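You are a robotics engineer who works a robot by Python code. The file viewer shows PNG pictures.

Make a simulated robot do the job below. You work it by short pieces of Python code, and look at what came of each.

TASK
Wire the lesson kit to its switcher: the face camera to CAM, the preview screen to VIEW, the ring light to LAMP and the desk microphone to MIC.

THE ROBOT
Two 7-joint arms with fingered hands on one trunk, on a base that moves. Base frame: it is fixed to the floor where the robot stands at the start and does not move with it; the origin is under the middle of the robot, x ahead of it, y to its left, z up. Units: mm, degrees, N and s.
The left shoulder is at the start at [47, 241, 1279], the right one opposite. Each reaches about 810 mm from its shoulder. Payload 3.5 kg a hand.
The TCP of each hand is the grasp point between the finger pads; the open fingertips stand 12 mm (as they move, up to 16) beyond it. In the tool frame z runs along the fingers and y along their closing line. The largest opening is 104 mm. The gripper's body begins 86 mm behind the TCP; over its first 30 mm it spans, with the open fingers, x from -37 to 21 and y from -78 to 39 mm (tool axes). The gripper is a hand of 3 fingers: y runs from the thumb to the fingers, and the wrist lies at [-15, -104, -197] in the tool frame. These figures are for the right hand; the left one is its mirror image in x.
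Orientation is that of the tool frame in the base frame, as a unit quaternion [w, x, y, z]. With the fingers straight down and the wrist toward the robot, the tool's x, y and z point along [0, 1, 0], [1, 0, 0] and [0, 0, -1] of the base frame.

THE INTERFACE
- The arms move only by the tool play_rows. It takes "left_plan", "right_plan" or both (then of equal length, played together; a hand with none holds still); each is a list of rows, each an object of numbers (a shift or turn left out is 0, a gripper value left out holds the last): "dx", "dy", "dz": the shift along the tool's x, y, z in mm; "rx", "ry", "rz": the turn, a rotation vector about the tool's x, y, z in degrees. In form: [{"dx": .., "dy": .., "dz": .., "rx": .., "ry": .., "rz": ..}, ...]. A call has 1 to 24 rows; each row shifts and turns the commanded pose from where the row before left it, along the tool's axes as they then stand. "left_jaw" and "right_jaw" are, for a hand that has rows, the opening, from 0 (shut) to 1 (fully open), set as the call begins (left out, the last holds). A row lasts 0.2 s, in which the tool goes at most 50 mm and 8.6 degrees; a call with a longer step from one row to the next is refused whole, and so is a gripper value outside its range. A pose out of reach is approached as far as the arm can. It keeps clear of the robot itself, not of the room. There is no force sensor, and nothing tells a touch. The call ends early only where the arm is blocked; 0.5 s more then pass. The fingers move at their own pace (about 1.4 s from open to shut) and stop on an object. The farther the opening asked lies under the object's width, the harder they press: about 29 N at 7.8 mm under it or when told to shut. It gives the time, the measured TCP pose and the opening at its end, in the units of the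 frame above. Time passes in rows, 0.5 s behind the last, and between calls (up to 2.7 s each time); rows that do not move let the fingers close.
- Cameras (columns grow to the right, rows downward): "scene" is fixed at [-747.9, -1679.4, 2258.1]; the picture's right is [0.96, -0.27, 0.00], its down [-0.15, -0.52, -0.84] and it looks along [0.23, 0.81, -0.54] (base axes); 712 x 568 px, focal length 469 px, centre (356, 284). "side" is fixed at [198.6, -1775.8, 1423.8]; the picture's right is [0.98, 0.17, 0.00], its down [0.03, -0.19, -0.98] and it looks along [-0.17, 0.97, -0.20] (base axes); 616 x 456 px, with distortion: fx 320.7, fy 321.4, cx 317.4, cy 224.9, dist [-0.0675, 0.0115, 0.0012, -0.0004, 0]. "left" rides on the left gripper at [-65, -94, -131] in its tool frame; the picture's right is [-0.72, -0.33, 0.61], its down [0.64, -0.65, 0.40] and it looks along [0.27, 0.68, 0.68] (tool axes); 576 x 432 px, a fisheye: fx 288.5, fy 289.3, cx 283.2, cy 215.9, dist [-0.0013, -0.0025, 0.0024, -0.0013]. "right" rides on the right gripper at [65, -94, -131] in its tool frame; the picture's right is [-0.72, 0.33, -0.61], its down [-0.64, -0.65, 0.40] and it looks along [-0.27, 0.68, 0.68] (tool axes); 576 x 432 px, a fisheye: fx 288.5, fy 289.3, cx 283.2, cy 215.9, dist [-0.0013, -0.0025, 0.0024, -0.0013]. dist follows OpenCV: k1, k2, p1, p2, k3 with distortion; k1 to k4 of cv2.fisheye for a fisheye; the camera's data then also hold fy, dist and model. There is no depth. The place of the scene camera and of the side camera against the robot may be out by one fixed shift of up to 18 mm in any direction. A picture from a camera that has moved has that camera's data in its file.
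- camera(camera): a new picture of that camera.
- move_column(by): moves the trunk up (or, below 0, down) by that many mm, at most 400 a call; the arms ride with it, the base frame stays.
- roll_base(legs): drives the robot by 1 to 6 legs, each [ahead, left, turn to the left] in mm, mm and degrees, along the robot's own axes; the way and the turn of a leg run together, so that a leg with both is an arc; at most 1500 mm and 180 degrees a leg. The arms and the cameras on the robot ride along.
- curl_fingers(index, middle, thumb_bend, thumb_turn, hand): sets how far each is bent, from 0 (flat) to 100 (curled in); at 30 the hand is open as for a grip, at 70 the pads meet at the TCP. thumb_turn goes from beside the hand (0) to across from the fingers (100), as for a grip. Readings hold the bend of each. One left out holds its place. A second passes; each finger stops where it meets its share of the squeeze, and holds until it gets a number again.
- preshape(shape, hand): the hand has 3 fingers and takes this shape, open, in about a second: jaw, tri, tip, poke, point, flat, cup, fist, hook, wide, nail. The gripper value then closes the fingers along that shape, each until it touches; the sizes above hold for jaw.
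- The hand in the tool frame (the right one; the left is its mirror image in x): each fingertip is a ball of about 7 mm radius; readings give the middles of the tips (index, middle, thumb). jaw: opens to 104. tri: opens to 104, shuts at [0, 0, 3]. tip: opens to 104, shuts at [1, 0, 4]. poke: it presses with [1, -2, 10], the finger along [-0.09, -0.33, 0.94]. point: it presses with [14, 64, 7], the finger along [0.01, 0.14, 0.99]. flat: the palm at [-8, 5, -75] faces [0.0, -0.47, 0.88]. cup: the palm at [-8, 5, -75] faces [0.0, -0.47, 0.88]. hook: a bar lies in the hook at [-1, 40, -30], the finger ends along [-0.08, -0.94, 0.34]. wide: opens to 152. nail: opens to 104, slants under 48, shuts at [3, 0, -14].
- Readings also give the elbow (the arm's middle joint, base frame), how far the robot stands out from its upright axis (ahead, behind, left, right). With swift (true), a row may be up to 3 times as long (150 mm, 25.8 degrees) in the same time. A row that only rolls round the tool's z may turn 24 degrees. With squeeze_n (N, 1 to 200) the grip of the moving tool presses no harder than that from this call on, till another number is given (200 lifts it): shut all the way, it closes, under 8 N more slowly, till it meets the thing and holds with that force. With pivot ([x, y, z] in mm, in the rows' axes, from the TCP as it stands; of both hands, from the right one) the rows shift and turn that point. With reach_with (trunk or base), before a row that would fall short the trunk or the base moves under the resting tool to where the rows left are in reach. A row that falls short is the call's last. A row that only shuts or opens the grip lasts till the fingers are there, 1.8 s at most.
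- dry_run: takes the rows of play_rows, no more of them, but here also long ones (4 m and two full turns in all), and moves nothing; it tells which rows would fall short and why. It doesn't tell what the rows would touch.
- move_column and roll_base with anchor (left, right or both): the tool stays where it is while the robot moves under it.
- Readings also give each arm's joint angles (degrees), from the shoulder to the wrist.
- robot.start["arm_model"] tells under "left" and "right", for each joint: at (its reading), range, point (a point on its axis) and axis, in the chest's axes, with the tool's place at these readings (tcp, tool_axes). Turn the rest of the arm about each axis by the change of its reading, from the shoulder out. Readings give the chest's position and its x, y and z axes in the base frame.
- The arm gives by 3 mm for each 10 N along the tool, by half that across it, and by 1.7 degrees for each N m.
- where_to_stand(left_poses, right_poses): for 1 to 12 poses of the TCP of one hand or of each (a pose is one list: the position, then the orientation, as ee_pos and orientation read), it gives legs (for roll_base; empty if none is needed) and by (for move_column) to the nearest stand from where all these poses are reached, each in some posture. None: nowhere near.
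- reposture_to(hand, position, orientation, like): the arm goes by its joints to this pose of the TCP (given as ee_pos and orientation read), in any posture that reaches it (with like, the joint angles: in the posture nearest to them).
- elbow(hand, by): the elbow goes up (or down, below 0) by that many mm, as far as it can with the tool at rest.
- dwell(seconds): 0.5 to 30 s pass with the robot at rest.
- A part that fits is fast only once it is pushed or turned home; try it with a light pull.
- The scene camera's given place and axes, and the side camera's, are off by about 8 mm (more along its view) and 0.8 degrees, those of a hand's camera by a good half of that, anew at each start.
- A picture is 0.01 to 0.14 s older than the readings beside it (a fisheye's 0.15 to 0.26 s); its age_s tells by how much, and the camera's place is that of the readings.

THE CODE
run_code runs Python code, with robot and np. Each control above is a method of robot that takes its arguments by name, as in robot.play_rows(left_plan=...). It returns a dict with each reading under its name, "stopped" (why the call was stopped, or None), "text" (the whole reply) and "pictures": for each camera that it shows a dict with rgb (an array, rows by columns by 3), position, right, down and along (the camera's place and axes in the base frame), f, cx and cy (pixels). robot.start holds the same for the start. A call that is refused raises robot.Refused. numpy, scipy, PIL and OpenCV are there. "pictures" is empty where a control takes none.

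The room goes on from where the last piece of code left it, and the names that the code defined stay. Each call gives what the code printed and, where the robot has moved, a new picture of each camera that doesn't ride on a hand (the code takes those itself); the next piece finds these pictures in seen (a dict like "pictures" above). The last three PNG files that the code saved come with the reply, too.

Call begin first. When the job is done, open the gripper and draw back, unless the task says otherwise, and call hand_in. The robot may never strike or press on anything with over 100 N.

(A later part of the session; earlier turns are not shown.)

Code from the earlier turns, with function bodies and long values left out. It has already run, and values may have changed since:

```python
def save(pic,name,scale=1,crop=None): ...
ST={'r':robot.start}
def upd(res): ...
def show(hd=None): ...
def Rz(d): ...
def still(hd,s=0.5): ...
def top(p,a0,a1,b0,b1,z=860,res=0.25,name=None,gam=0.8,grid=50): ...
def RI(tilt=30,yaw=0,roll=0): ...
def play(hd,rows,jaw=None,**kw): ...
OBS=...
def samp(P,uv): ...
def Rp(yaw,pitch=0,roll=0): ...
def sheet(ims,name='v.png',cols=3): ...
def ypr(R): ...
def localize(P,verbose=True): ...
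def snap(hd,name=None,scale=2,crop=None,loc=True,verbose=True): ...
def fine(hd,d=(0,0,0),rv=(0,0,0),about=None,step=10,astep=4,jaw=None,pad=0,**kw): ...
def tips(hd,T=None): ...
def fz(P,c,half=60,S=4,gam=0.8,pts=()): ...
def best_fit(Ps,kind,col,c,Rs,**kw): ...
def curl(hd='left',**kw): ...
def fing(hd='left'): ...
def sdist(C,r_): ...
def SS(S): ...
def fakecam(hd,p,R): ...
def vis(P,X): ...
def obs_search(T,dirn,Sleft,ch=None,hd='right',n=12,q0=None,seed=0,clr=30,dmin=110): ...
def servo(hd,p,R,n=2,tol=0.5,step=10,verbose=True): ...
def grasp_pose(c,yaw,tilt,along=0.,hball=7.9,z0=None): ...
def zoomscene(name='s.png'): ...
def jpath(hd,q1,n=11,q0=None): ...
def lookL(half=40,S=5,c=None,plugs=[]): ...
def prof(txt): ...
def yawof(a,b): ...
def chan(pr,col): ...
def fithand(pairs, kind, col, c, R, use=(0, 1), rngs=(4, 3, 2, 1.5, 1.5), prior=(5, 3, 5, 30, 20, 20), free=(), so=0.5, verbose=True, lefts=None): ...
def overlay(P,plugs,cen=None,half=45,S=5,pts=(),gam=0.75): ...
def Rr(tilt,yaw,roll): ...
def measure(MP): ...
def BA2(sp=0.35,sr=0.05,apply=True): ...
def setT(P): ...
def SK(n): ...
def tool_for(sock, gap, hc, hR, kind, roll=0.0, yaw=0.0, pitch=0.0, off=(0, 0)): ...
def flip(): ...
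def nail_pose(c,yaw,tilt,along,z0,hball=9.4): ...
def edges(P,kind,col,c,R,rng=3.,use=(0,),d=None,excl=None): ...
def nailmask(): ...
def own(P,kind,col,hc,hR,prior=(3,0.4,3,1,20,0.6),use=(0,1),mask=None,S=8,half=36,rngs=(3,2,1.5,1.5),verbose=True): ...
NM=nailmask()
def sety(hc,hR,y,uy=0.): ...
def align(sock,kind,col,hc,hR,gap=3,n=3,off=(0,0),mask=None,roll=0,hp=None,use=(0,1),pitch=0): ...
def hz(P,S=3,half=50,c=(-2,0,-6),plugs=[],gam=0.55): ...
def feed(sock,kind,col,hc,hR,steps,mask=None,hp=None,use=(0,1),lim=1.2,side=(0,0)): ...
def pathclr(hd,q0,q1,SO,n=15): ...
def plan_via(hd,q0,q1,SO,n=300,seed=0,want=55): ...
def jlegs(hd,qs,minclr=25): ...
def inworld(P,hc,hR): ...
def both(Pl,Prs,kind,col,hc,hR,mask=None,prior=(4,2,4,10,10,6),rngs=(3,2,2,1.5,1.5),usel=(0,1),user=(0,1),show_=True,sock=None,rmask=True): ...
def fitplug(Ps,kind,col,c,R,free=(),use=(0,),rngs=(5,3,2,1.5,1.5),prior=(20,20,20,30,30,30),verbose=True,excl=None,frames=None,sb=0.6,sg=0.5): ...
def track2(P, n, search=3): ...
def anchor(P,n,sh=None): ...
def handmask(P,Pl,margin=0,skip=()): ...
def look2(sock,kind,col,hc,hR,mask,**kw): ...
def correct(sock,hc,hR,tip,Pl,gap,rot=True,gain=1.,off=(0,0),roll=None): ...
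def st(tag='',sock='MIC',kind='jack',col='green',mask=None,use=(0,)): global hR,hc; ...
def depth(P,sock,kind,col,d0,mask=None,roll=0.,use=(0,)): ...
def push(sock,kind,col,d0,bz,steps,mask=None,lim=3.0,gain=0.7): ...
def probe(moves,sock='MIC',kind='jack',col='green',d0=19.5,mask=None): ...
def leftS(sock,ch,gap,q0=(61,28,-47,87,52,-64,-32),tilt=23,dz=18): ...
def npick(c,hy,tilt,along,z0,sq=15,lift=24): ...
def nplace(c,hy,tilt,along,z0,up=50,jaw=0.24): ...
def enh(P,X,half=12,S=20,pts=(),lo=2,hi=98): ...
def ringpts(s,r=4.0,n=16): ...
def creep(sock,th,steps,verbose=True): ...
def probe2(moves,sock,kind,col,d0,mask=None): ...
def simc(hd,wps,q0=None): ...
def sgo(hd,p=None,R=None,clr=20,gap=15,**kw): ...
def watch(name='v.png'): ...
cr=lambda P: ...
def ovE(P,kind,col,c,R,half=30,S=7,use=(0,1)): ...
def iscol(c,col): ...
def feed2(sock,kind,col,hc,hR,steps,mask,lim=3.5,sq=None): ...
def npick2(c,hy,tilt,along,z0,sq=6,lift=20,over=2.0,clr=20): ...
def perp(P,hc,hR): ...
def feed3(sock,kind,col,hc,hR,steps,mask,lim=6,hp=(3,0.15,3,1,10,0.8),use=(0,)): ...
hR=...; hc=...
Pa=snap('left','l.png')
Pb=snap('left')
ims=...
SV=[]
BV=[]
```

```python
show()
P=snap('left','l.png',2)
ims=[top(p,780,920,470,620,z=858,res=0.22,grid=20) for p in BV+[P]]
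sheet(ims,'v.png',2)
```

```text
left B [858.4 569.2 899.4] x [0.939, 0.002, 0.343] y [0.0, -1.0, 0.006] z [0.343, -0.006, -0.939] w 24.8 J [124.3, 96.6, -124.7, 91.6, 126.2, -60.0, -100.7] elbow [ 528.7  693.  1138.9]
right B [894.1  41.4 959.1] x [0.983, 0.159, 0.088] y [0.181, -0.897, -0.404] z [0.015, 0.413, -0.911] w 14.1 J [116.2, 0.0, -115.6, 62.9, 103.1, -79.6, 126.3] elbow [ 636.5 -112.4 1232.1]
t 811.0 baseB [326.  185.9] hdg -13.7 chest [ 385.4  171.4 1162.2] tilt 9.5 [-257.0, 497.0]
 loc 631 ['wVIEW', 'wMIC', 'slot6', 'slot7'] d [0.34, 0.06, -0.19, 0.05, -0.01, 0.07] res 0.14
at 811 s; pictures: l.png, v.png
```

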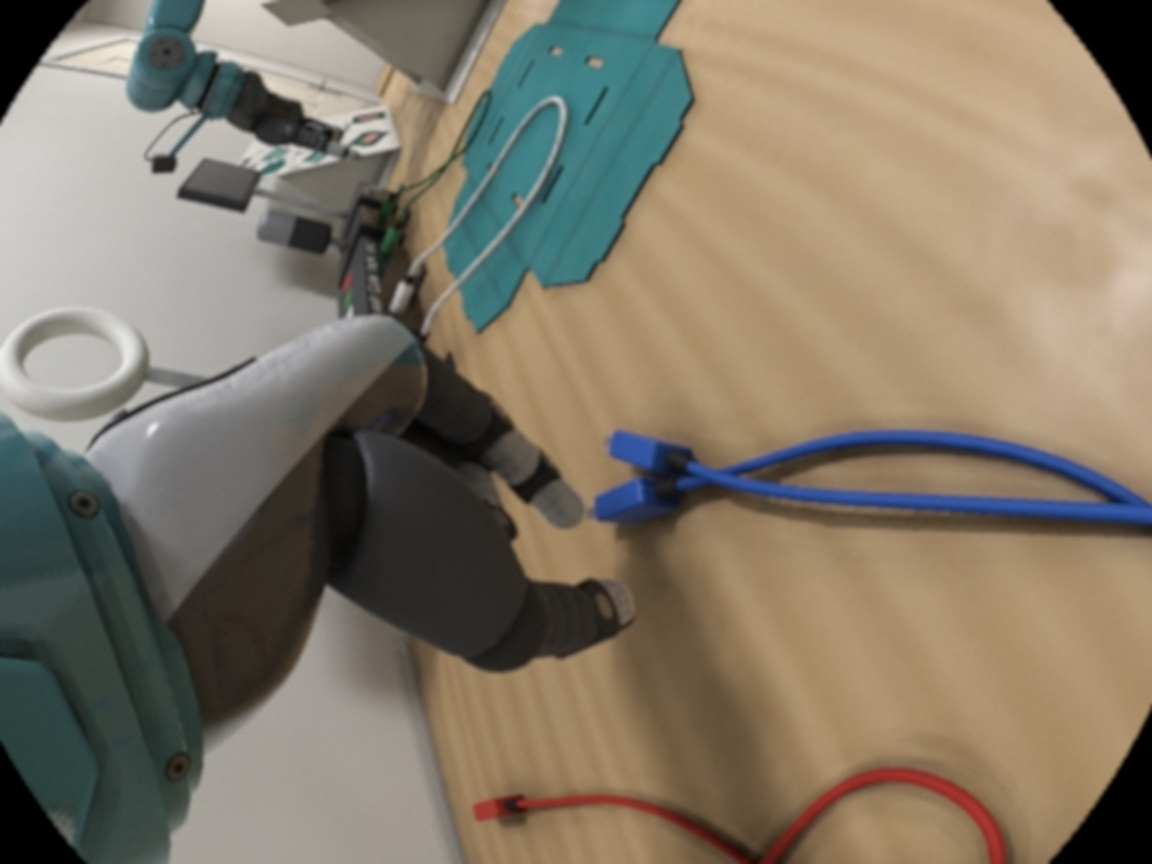

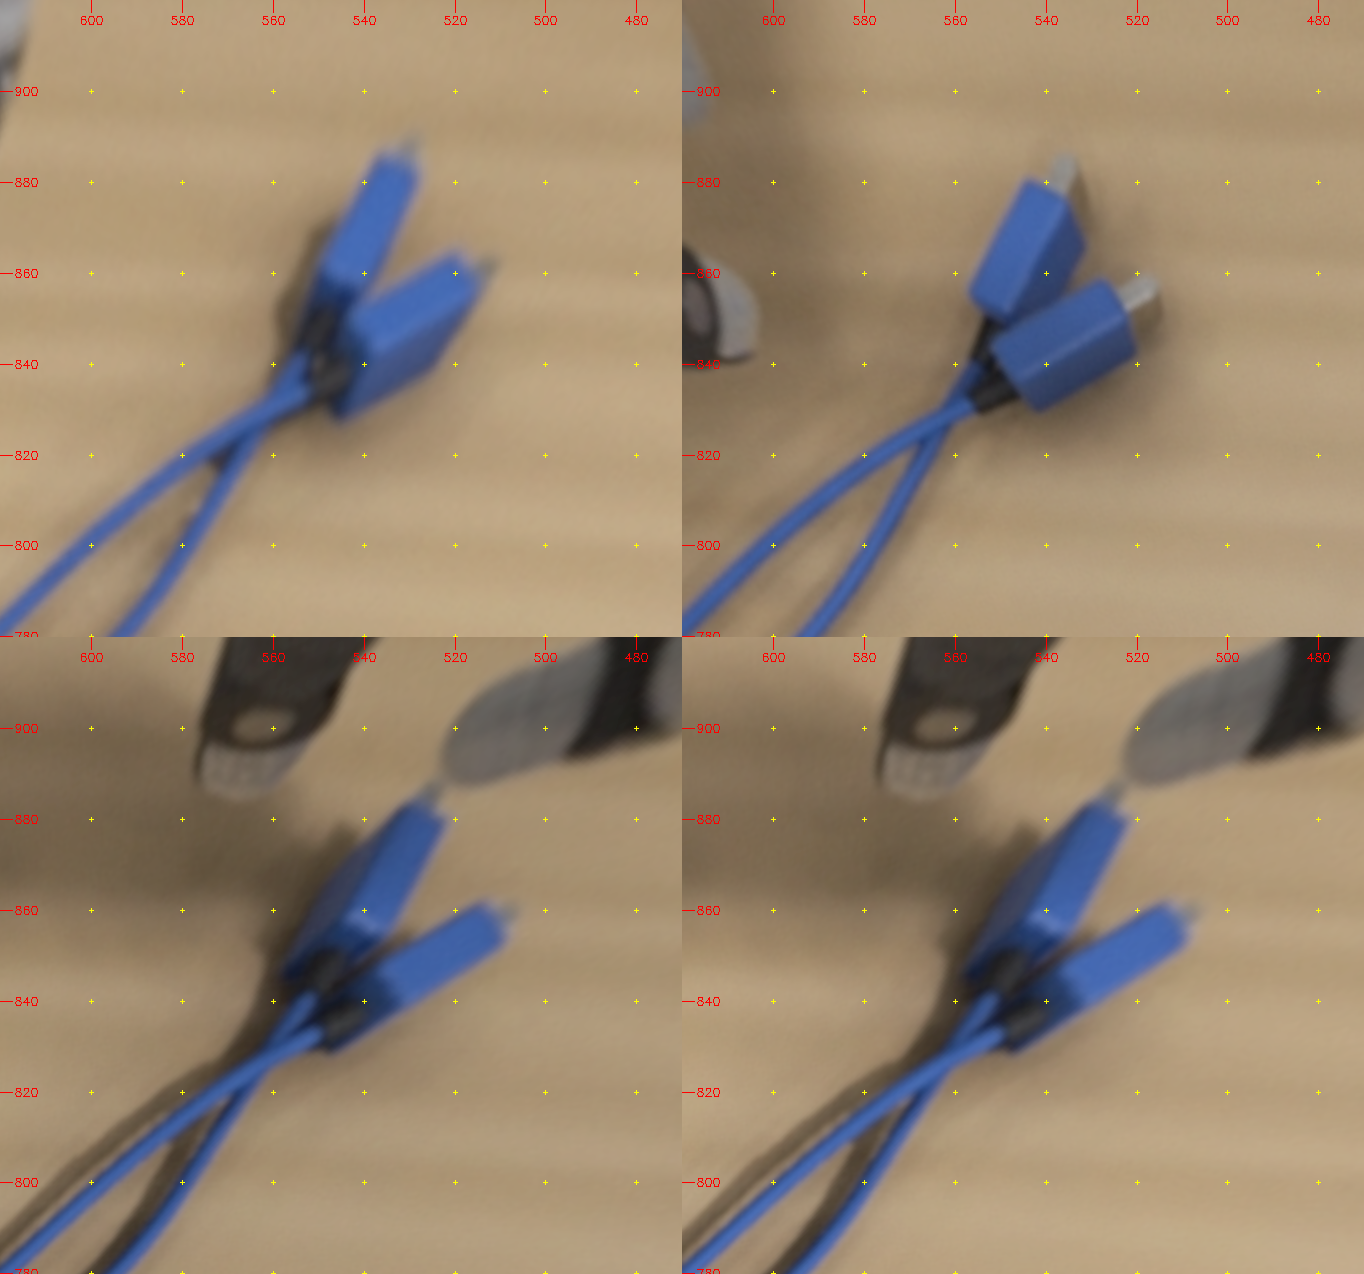

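```python
PsB=BV+[P]
for p in PsB: p['ex']=None
cBb,RBb,_=fitplug(PsB,'hdmi','blue',[847,532,860.5],Rp(-60,0,90))
cBa,RBa,_=fitplug(PsB,'hdmi','blue',[866,543,860.5],Rp(-27,0,90))
sheet([overlay(p,[('hdmi',cBb,RBb),('hdmi',cBa,RBa)],cen=(cBb+cBa)/2,half=45,S=6) for p in PsB],'v.png',2)
print(OBS)
```

```text
hdmi blue c [842.17, 534.67, 860.57] ypr [-58.4, -2.8, 91.5] n [43, 64, 62, 62] med px 0.14 sd [0.07, 0.08, 0.15, 0.53, 0.29, 0.74] {} bias [-0.1, 0.3, -0.1, -0.1]
hdmi blue c [859.87, 543.09, 860.01] ypr [-26.7, -0.8, 90.4] n [34, 57, 50, 48] med px 0.12 sd [0.11, 0.07, 0.09, 0.67, 0.29, 0.63] {} bias [0.0, -0.1, -0.1, -0.1]
{'table': ([568, -1200, 780], [1135, 940, 851]), 'wall': ([1122, -2000, 0], [1300, 2000, 2500]), 'lwall': ([-1000, 932, 0], [1300, 1100, 2500]), 'cambox': ([976.9, 384, 849], [1068, 453, 910]), 'lampbox': ([976.9, 274, 849], [1068, 343, 910]), 'sw': ([976.9, 50, 849], [1068, 238, 910]), 'micbox': ([976.9, -56, 849], [1068, 13, 910]), 'scrbox': ([976.9, -166, 849], [1068, -97, 910]), 'ring': ([1012, 245, 1075], [1045, 373, 1205]), 'rstalk': ([1018, 301, 900], [1038, 317, 1090]), 'camhead': ([975, 380, 995], [1055, 458, 1058]), 'cstalk': ([1018, 410, 900], [1036, 427, 1010]), 'mic': ([998, -43, 900], [1044, 1, 1037]), 'screen': ([1012, -208, 1047], [1042, -55, 1152]), 'sstalk': ([1018, -140, 900], [1038, -122, 1050]), 'board2': ([928, -700, 849], [1126, -260, 960]), 'board2b': ([970, -700, 849], [1126, -252, 1130]), 'cab': ([-450, 470, 0], [552, 932, 820]), 'plant': ([150, 650, 820], [480, 932, 960]), 'board1_0': ([np.float64(616.5714285714286), -480, np.int64(850)], [np.float64(815.0), -43, np.int64(880)]), 'board1_1': ([np.float64(633.7142857142857), -480, np.int64(880)], [np.float64(810.2), np.float64(-58.87258687258687), np.int64(910)]), 'board1_2':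 ([np.float64(650.8571428571429), -480, np.int64(910)], [np.float64(805.4), np.float64(-57.13513513513514), np.int64(940)]), 'board1_3': ([np.float64(668.0), -480, np.int64(940)], [np.float64(800.6), np.float64(-55.397683397683394), np.int64(970)]), 'board1_4': ([np.float64(685.1428571428571), -480, np.int64(970)], [np.float64(795.8), np.float64(-53.66023166023166), np.int64(1000)]), 'board1_5': ([np.float64(702.2857142857143), -480, np.int64(1000)], [np.float64(791.0), np.float64(-51.922779922779924), np.int64(1030)]), 'board1_6': ([np.float64(719.4285714285714), -480, np.int64(1030)], [np.float64(786.2), np.float64(-50.18532818532819), np.int64(1060)]), 'board1_7': ([np.float64(736.5714285714286), -480, np.int64(1060)], [np.float64(781.4), np.float64(-48.447876447876446), np.int64(1090)]), 'board1_8': ([np.float64(753.7142857142858), -480, np.int64(1090)], [np.float64(776.6), np.float64(-46.71042471042471), 1118])}
at 811 s; pictures: v.png
```

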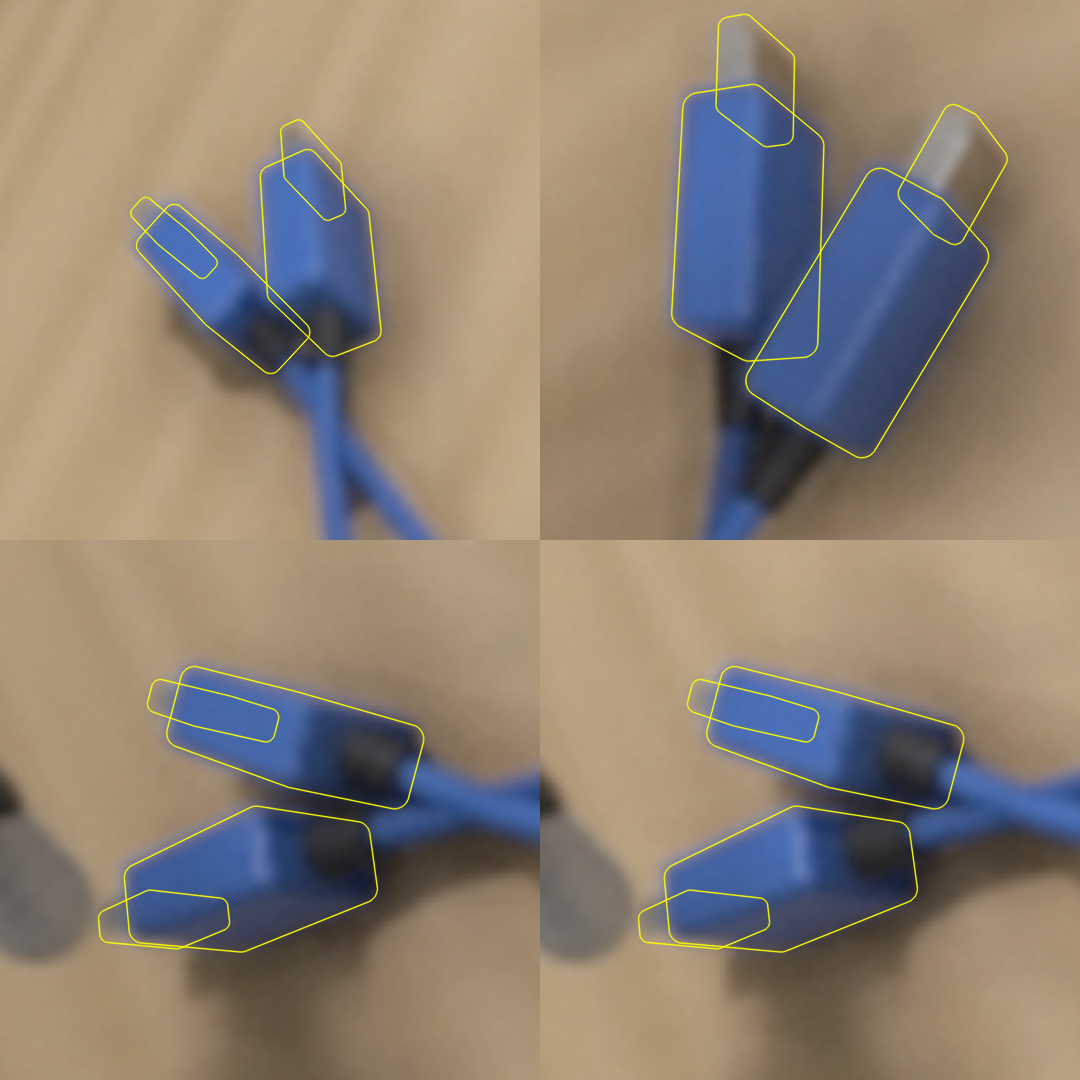

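```python
play('left',[{}],jaw=0.17)
p_,R_=grasp_pose(cBb,-58.4,22,along=20,hball=11.5)
print(simc('left',[(p_+[0,0,40],R_),(p_,R_)]))
sgo('left',p_+[0,0,40],R_,step=30)
P1=servo('left',p_+[0,0,20],R_,n=1)
fing(); print(tips('left',P1['T']).round(1))
P1['ex']=None
sheet([overlay(P1,[('hdmi',cBb,RBb),('hdmi',cBa,RBa)],cen=(cBb+cBa)/2+[0,0,10],half=70,S=5)],'v.png',1); show('left')
```

```text
(0.002917019307703001, (115, 'camhead', 3), np.float64(431.0897535922861), array([ 109.9,   69.5, -128.1,   69. ,  143. ,  -85.8, -157.1]))
  servo err [-2.0, -1.56, -17.62] [-0.22, 0.18, 0.01] 2
  servo err [1.7, -0.7, -1.11] [-0.26, 0.21, -0.04] 2
tip [62.0, 93.0, 64.0, 100.0] [[-0.1, 16.0, 4.0], [8.6, -3.3, -47.5], [0.1, -16.8, 2.9]] 16.1
[[837.1 509.3 882.3]
 [847.4 528.7 933.4]
 [864.9 526.7 883.5]]
left B [851.6 519.2 886.3] x [0.486, -0.79, 0.373] y [-0.851, -0.526, -0.006] z [0.201, -0.315, -0.928] w 16.1 J [109.9, 72.2, -121.1, 71.3, 138.7, -89.3, -152.5] elbow [ 642.4  643.9 1162.6]
t 814.9 baseB [326.  185.9] hdg -13.7 chest [ 386.   171.2 1157.8] tilt 9.7 [-252.0, 502.0]
at 815 s; pictures: scene, side, v.png
```

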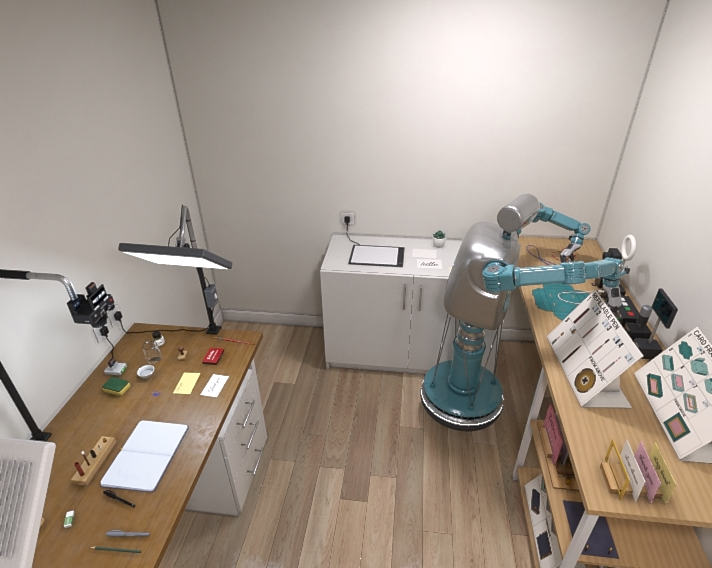

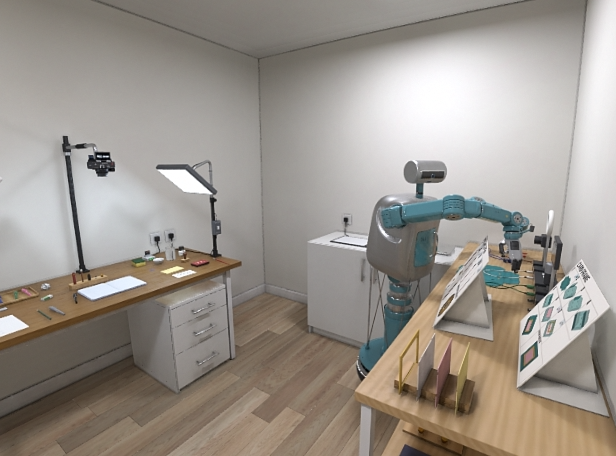

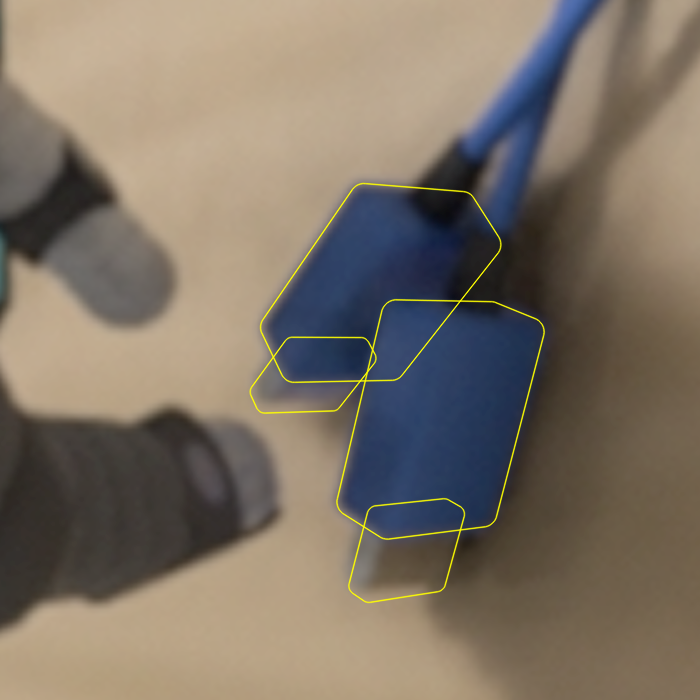

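```python
uB=Rz(-58.4)@[1,0,0]; nB=Rz(-58.4)@[0,1,0]
P1=servo('left',p_+uB*3-nB*3+[0,0,15],R_,n=1,verbose=False)
P2=servo('left',p_+uB*3-nB*3,R_,n=1)
fine('left',-uB*10,step=5,pad=1); P3=snap('left',verbose=False)
fine('left',-uB*9,step=5,pad=1); P4=snap('left',verbose=False); fing(); print(tips('left',P4['T']).round(1))
sheet([overlay(p,[('hdmi',cBb,RBb),('hdmi',cBa,RBa)],cen=(cBb+cBa)/2+[0,0,10],half=70,S=4) for p in (P2,P3,P4)],'v.png',3); show('left')
```

```text
servo err [-0.46, 0.39, -15.12] [-0.29, -0.26, -0.05] 1
  servo err [0.57, 0.85, 0.77] [0.3, -0.15, -0.22] 1
tip [62.0, 93.0, 64.0, 100.0] [[-0.1, 16.0, 4.0], [8.6, -3.3, -47.5], [0.1, -16.8, 2.9]] 16.1
[[827.2 521.3 861.5]
 [837.9 541.3 912.3]
 [855.  538.8 862.4]]
left B [840.5 531.1 865.3] x [0.488, -0.787, 0.377] y [-0.851, -0.526, 0.005] z [0.194, -0.323, -0.926] w 16.1 J [105.6, 74.0, -118.6, 71.0, 138.0, -89.0, -155.0] elbow [ 637.4  648.8 1152.5]
t 818.2 baseB [326.  185.9] hdg -13.7 chest [ 387.1  169.6 1154.4] tilt 9.9 [-252.0, 502.0]
at 818 s; pictures: scene, side, v.png
```

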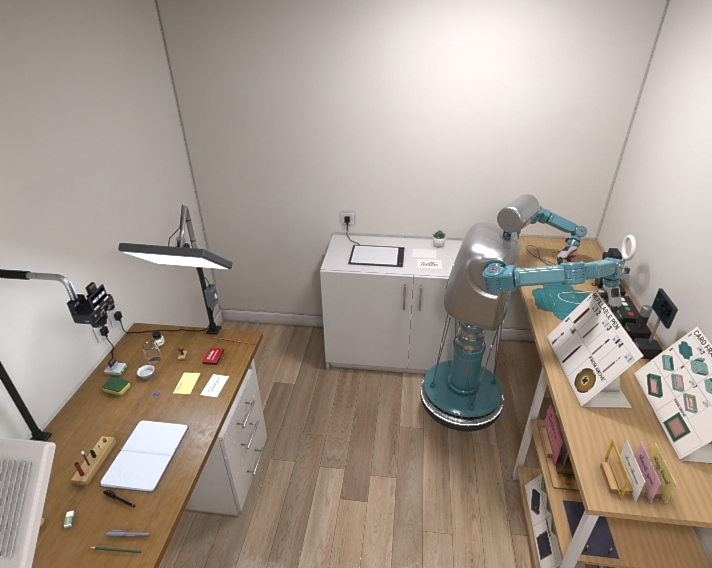

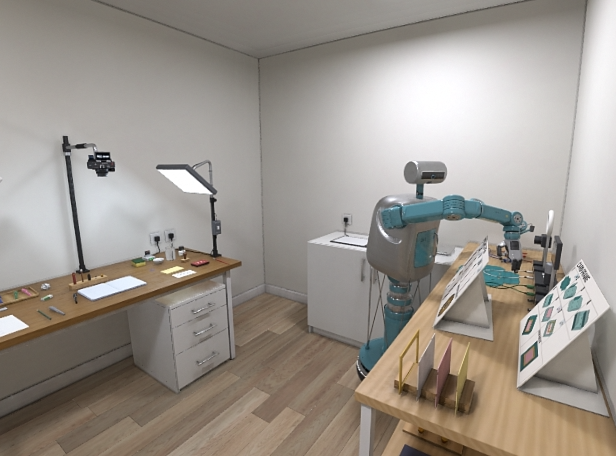

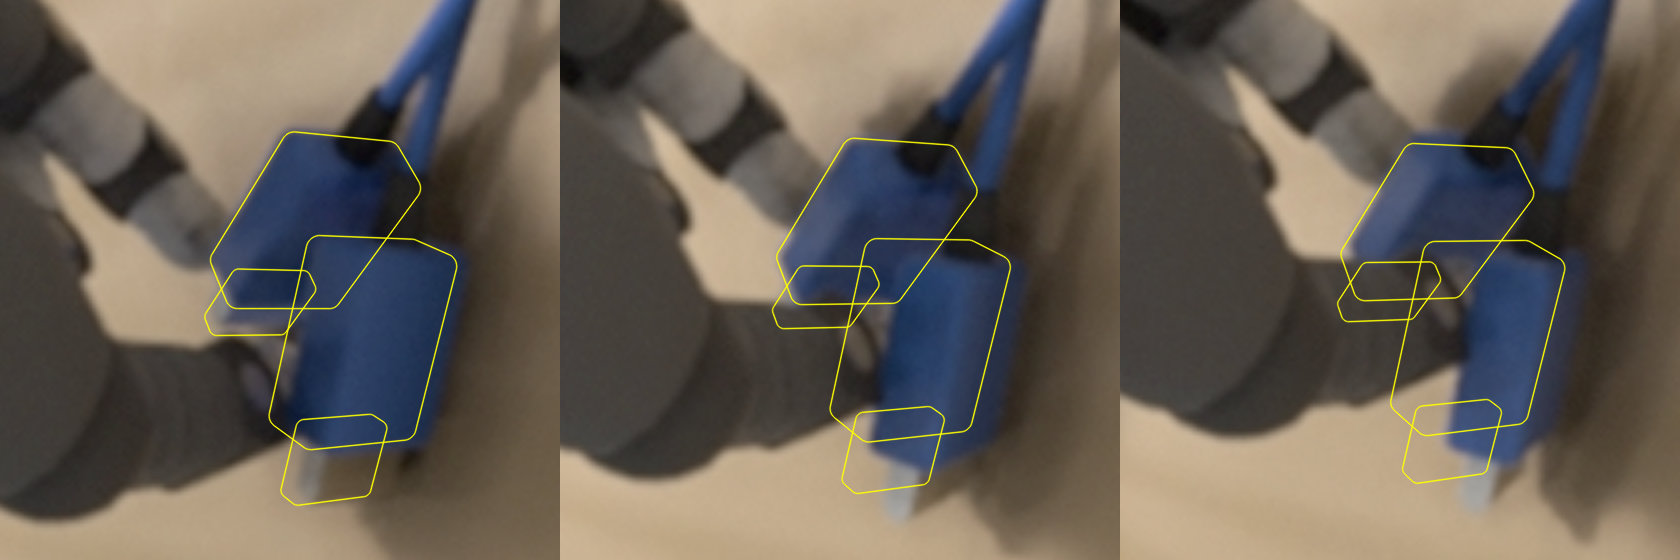

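```python
play('left',[{}],jaw=0.,squeeze_n=8); still('left'); fing(); P1=snap('left',verbose=False)
fine('left',-nB*12+[0,0,8],step=5,pad=1); fine('left',[0,0,20],step=8,pad=1); P2=snap('left',verbose=False); fing()
T=P1['T']; hc=T[1].T@(cBb-nB*3-T[0]); hR=T[1].T@RBb
hc,hR,im=own(P2,'hdmi','blue',hc,hR,prior=(4,1,4,10,20,4),mask=NM,use=(0,),rngs=(5,3,2,1.5))
sheet([hz(P1,S=4,half=72),im],'v.png',2); save(P2,'l.png',2)
```

```text
tip [67.0, 99.0, 67.0, 100.0] [[-1.7, 9.8, 4.0], [9.0, -3.4, -55.6], [0.1, -9.7, 3.8]] 8.0
tip [67.0, 100.0, 67.0, 100.0] [[-0.6, 10.4, 3.6], [8.6, -2.4, -59.0], [0.1, -9.7, 3.8]] 8.0
own 641 hc [-4.63, -0.68, 0.96] u [0.914, 0.023, 0.406] | world ypr [-59.7, -1.7, 93.2] tip [841.17, 505.36, 889.11] n 36
at 822 s; pictures: scene, side, v.png, l.png
```

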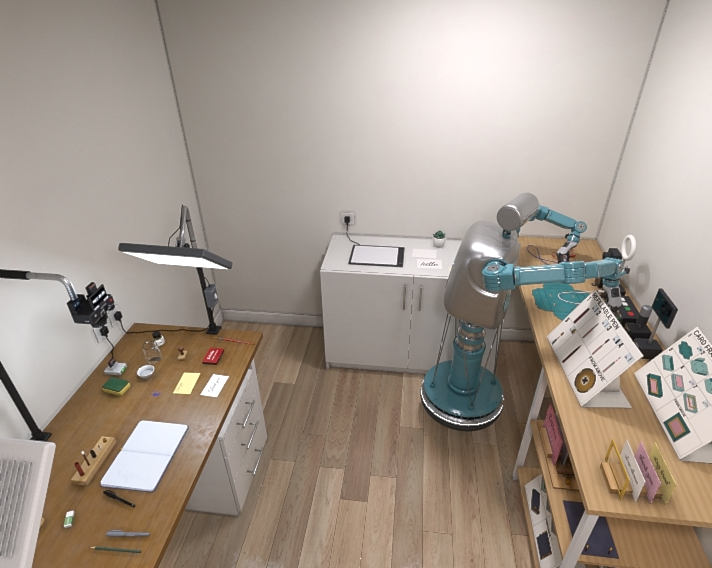

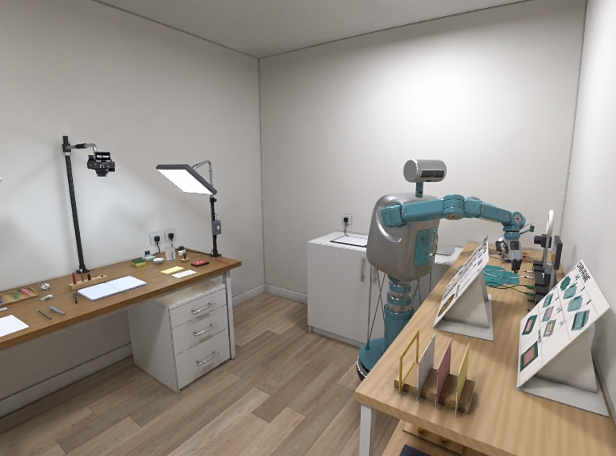

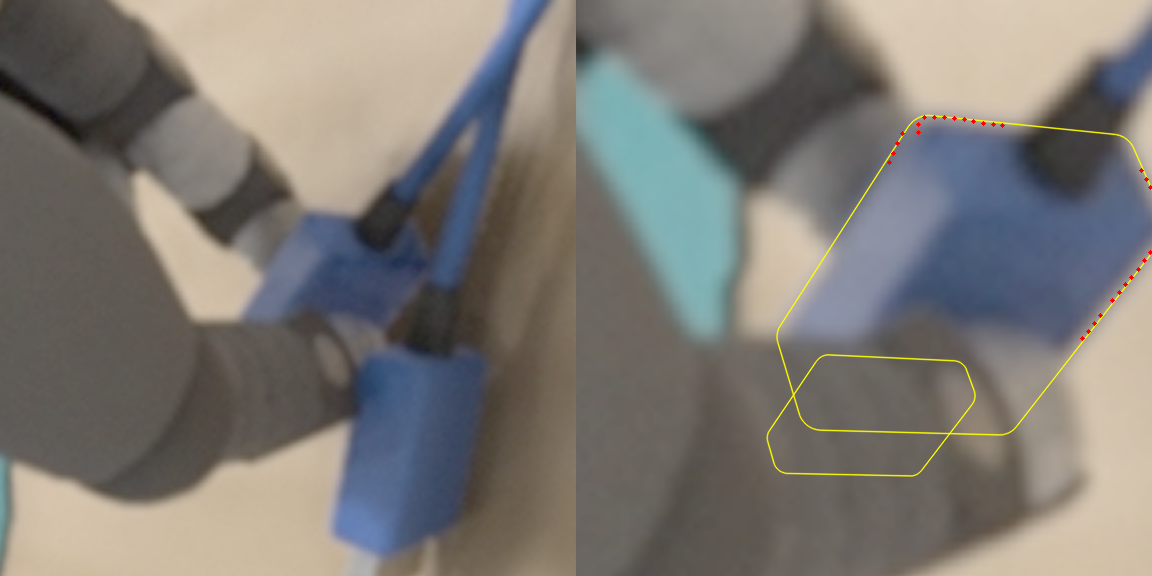

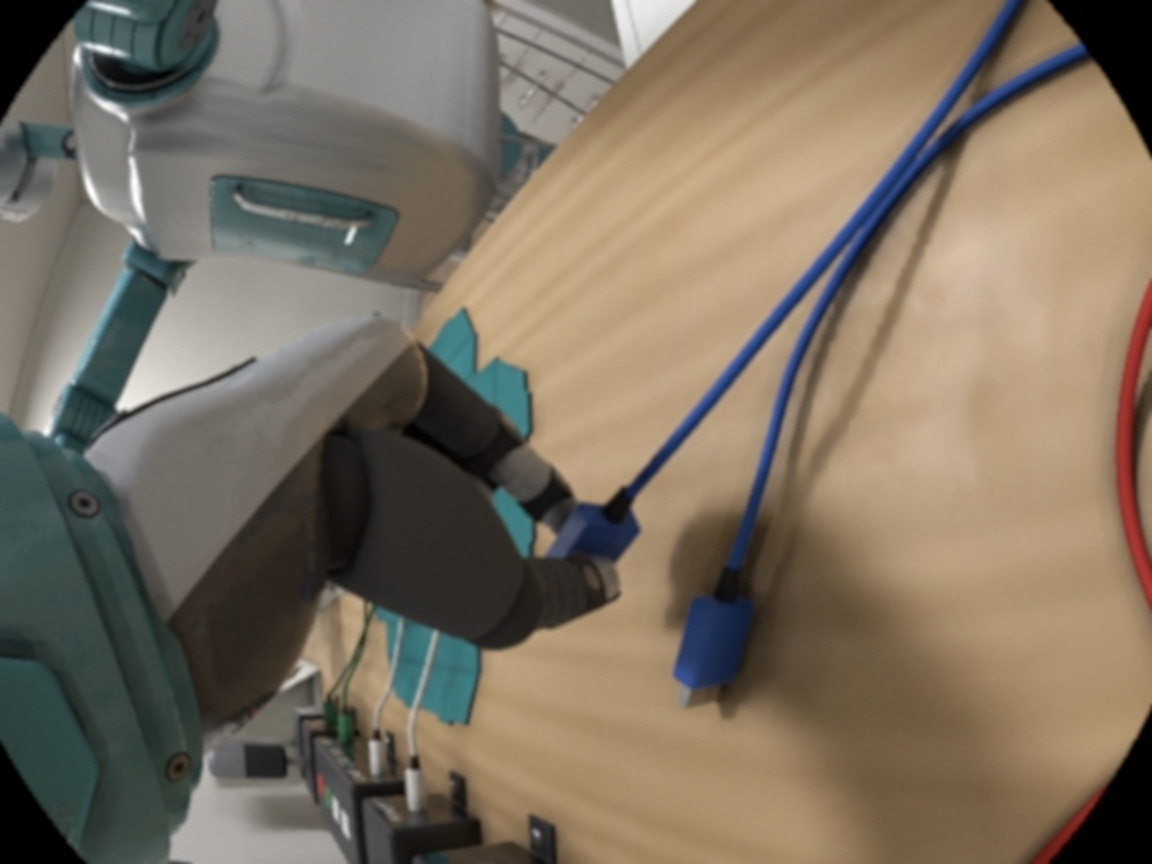

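```python
Rw=Rp(-45,0,90)@np.eye(3); Rt=RI(22,-45); pt=np.array([800,470,860.8])-Rt@hc
print(simc('left',[(pt+[0,0,25],Rt),(pt,Rt)]))
sgo('left',pt+[0,0,25],Rt,step=15,astep=4); P1=servo('left',pt+[0,0,0.3],Rt,n=1,step=8,verbose=False); fing()
play('left',[{}],jaw=0.3); still('left'); fine('left',[0,0,35],step=12,pad=1); P2=snap('left','l.png',2)
P2['ex']=NM; cBb,RBb,_=fitplug([P2],'hdmi','blue',[800,470,860.5],Rp(-45,0,90),prior=(20,20,0.5,30,3,30))
sheet([hz(P1,S=4,half=72),overlay(P2,[('hdmi',cBb,RBb)],half=72,S=4)],'v.png',2); show('left')
```

```text
(0.005078519097943633, (129, 'camhead', 3), np.float64(387.27286899597675), array([ 106.8,   83.7, -118.7,   96.6,  133.7,  -68.8, -132.8]))
tip [68.0, 100.0, 67.0, 100.0] [[-1.1, 9.5, 3.4], [8.6, -2.4, -59.0], [-0.4, -10.7, 2.6]] 9.5
 loc 644 ['wPOWER', 'wLAMP', 'wCAM', 'wVIEW'] d [-0.17, 0.03, -1.15, 0.1, 0.01, 0.02] res 0.14
hdmi blue c [800.13, 469.97, 860.42] ypr [-57.9, 0.8, 92.7] n [65] med px 0.14 sd [0.11, 0.54, 0.5, 1.25, 0.79, 1.45] {} bias [-0.4]
left B [802.  467.5 899.6] x [0.658, -0.653, 0.376] y [-0.705, -0.709, 0.002] z [0.265, -0.266, -0.927] w 32.0 J [107.8, 86.1, -112.4, 98.4, 132.4, -74.4, -127.7] elbow [ 578.5  677.4 1154.8]
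t 828.6 baseB [326.  185.9] hdg -13.7 chest [ 384.   171.8 1164. ] tilt 9.5 [-257.0, 497.0]
at 829 s; pictures: scene, side, l.png, v.png
```

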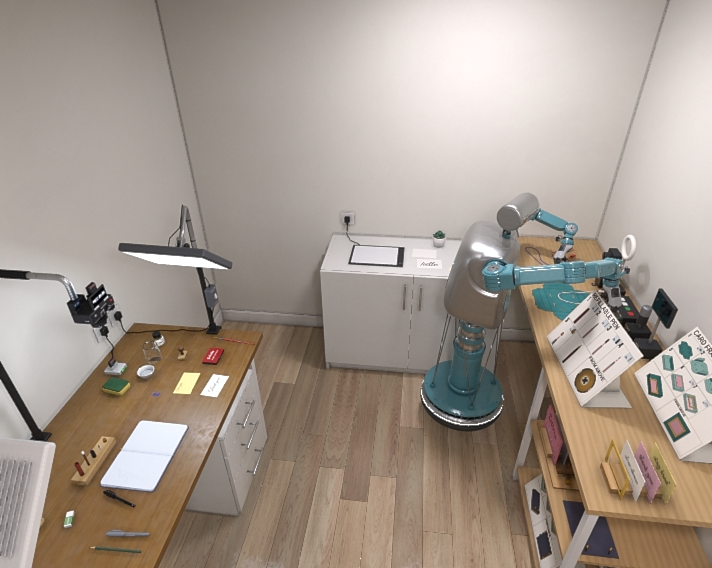

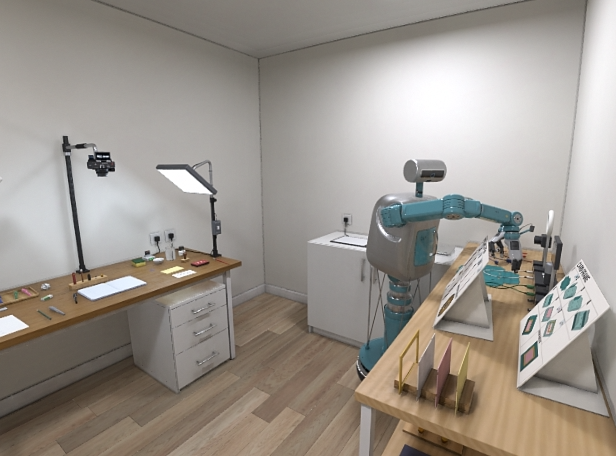

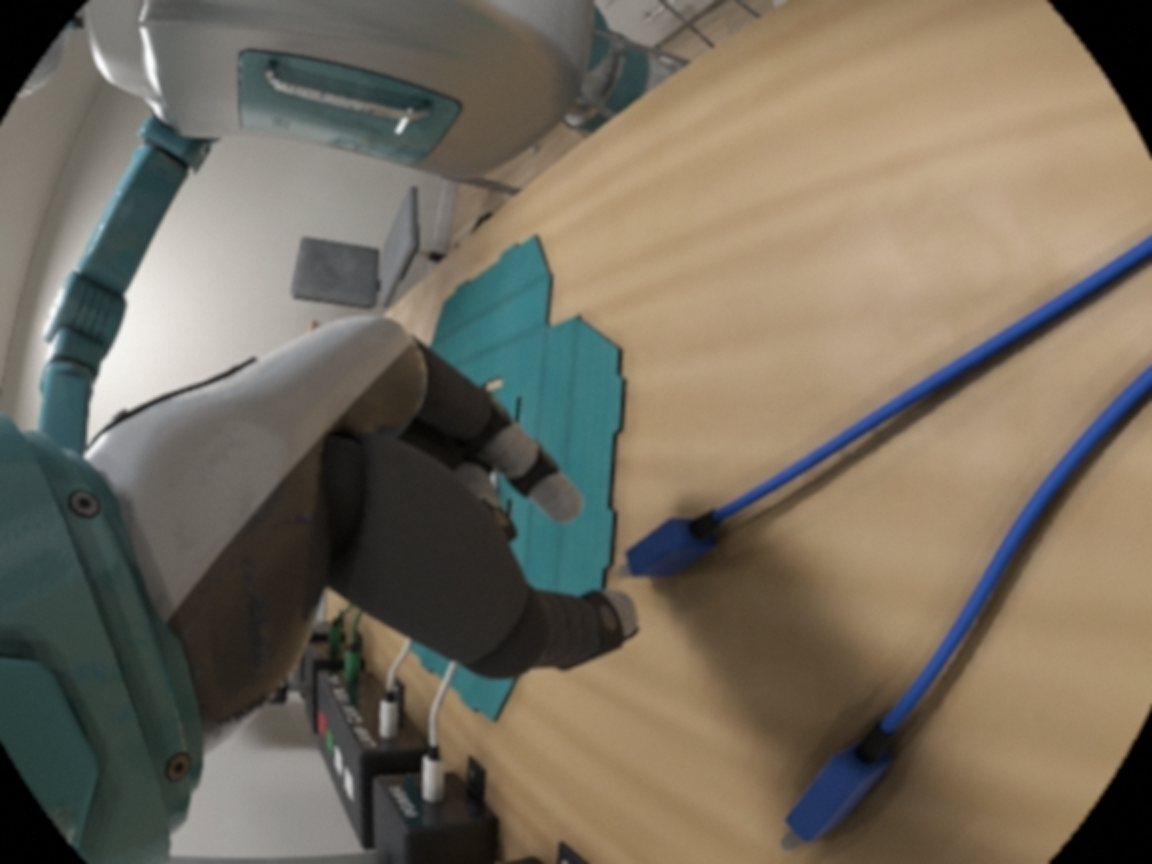

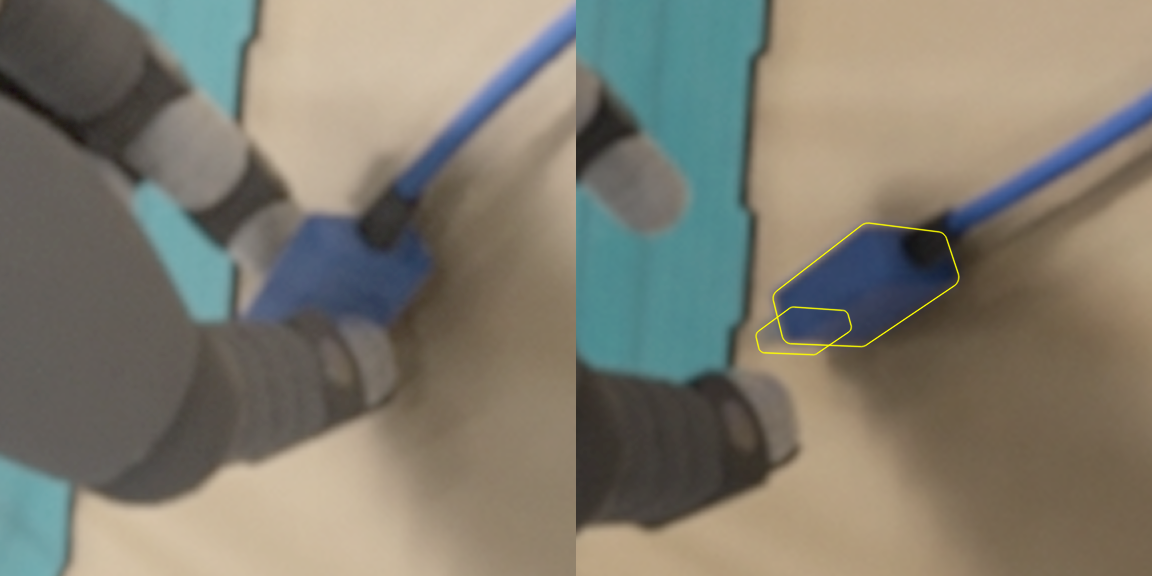

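```python
fine('left',[0,0,15],step=12); play('left',[{}],jaw=0.24); still('left'); fing()
curl(middle=73,thumb_bend=49); P1=snap('left',verbose=False)
R_=RI(20,-58); t_=np.array(ST['r']['left_fingertips'])@RI(20,0).T; print(t_.round(1))
save(P1,'l.png',2)
```

```text
tip [61.0, 94.0, 61.0, 100.0] [[-0.2, 18.7, 4.8], [9.1, -4.4, -47.9], [0.2, -20.5, 2.9]] 21.9
{'middle': 73, 'thumb_bend': 49} -> [60.0, 89.0, 50.0, 100.0] [[0.4, 20.3, 3.6], [8.9, -4.2, -40.2], [2.1, -34.3, 2.5]] 39.7 fingers
[[  1.6 -20.3  -3.2]
 [ -5.4   4.2  40.8]
 [  2.8  34.3  -1.6]]
at 832 s; pictures: scene, side, l.png
```

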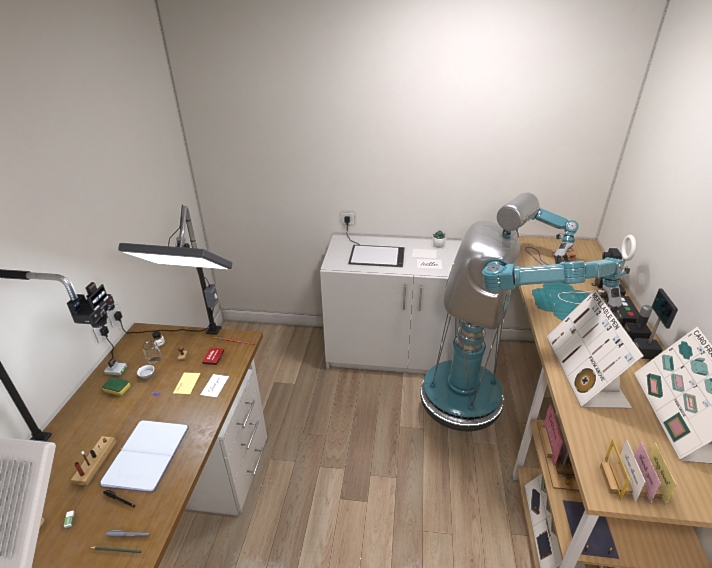

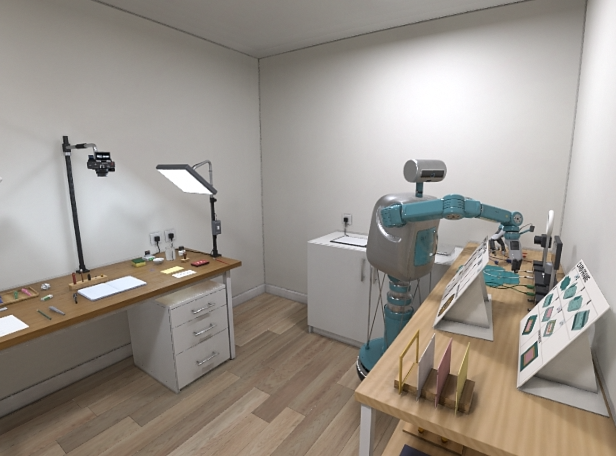

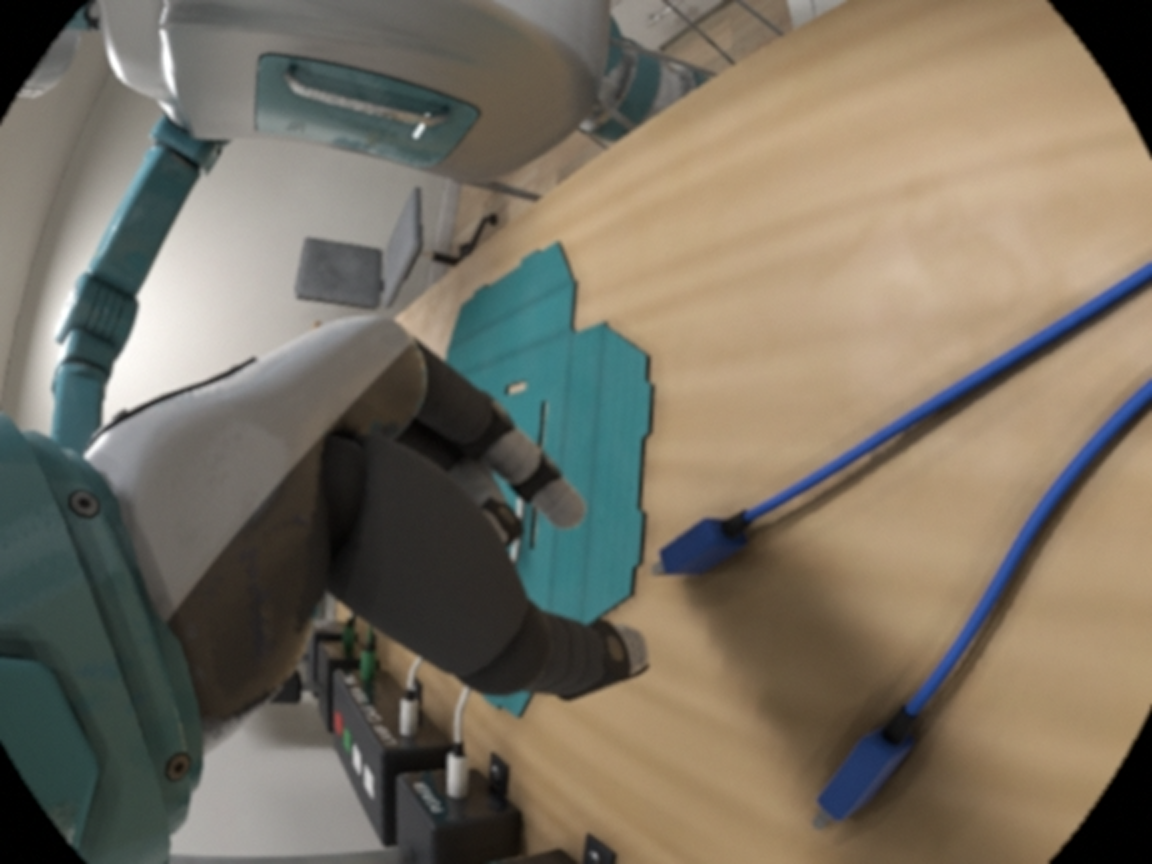

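```python
still('left',1.5); fing()
curl(middle=73); still('left',1.0); fing()
```

```text
fingers [60.0, 85.0, 50.0, 100.0] [[0.4, 20.3, 3.6], [8.7, -6.2, -31.3], [2.1, -34.3, 2.5]] 39.6
{'middle': 73} -> [60.0, 82.0, 50.0, 100.0] [[-0.2, 18.8, 4.3], [10.0, -6.7, -24.2], [2.1, -34.3, 2.5]] 39.3 fingers
fingers [60.0, 80.0, 50.0, 100.0] [[-0.2, 18.8, 4.3], [10.6, -7.8, -17.6], [2.1, -34.3, 2.5]] 39.3
at 836 s; pictures: scene, side
```

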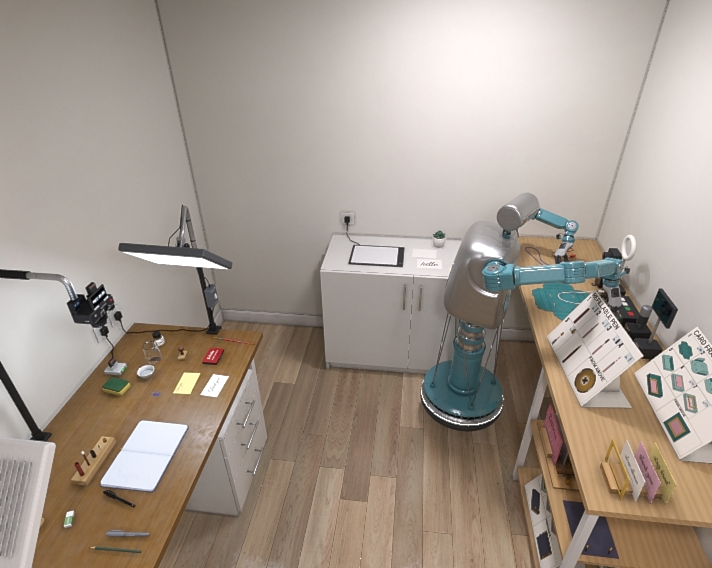

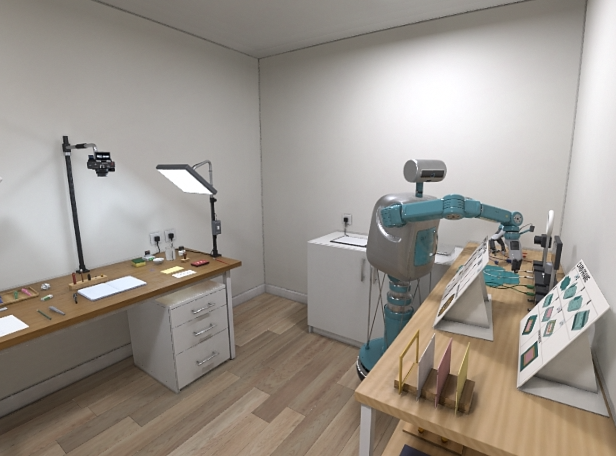

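```python
upd(robot.preshape(shape='nail',hand='left')); 
for j in (0.4,0.33,0.27):
    play('left',[{}],jaw=j,squeeze_n=30); still('left',0.7); fing()
curl(middle=80); still('left',1.0); fing()
t_=np.array(ST['r']['left_fingertips'])
for tl in (20,25,30): print(tl,(t_@RI(tl,0).T).round(1).tolist())
P1=snap('left',verbose=False); sheet([hz(P1,S=5,half=80,c=(0,0,-15))],'v.png',1)
```

```text
nail [64.0, 93.0, 42.0, 100.0] [[-0.7, 28.4, -14.0], [8.8, -4.3, -47.5], [-0.6, -27.5, -14.5]] 41.1
nail [69.0, 93.0, 49.0, 100.0] [[-2.5, 23.6, -14.3], [8.8, -4.2, -46.8], [-1.7, -25.4, -14.7]] 34.2
nail [71.0, 93.0, 50.0, 100.0] [[-2.6, 20.9, -14.4], [8.8, -4.2, -46.8], [-2.2, -21.9, -16.1]] 27.4
{'middle': 80} -> [71.0, 85.0, 50.0, 100.0] [[-2.6, 20.9, -14.4], [8.9, -11.0, -28.6], [-2.2, -21.9, -16.1]] 27.3 fingers
fingers [71.0, 80.0, 50.0, 100.0] [[-2.6, 20.9, -14.4], [10.2, -9.8, -16.1], [-2.2, -21.9, -16.1]] 27.3
20 [[-7.4, -20.9, 12.6], [4.1, 9.8, 18.6], [-7.6, 21.9, 14.4]]
25 [[-8.4, -20.9, 12.0], [2.4, 9.8, 18.9], [-8.8, 21.9, 13.7]]
30 [[-9.5, -20.9, 11.2], [0.8, 9.8, 19.0], [-10.0, 21.9, 12.8]]
at 845 s; pictures: scene, side, v.png
```

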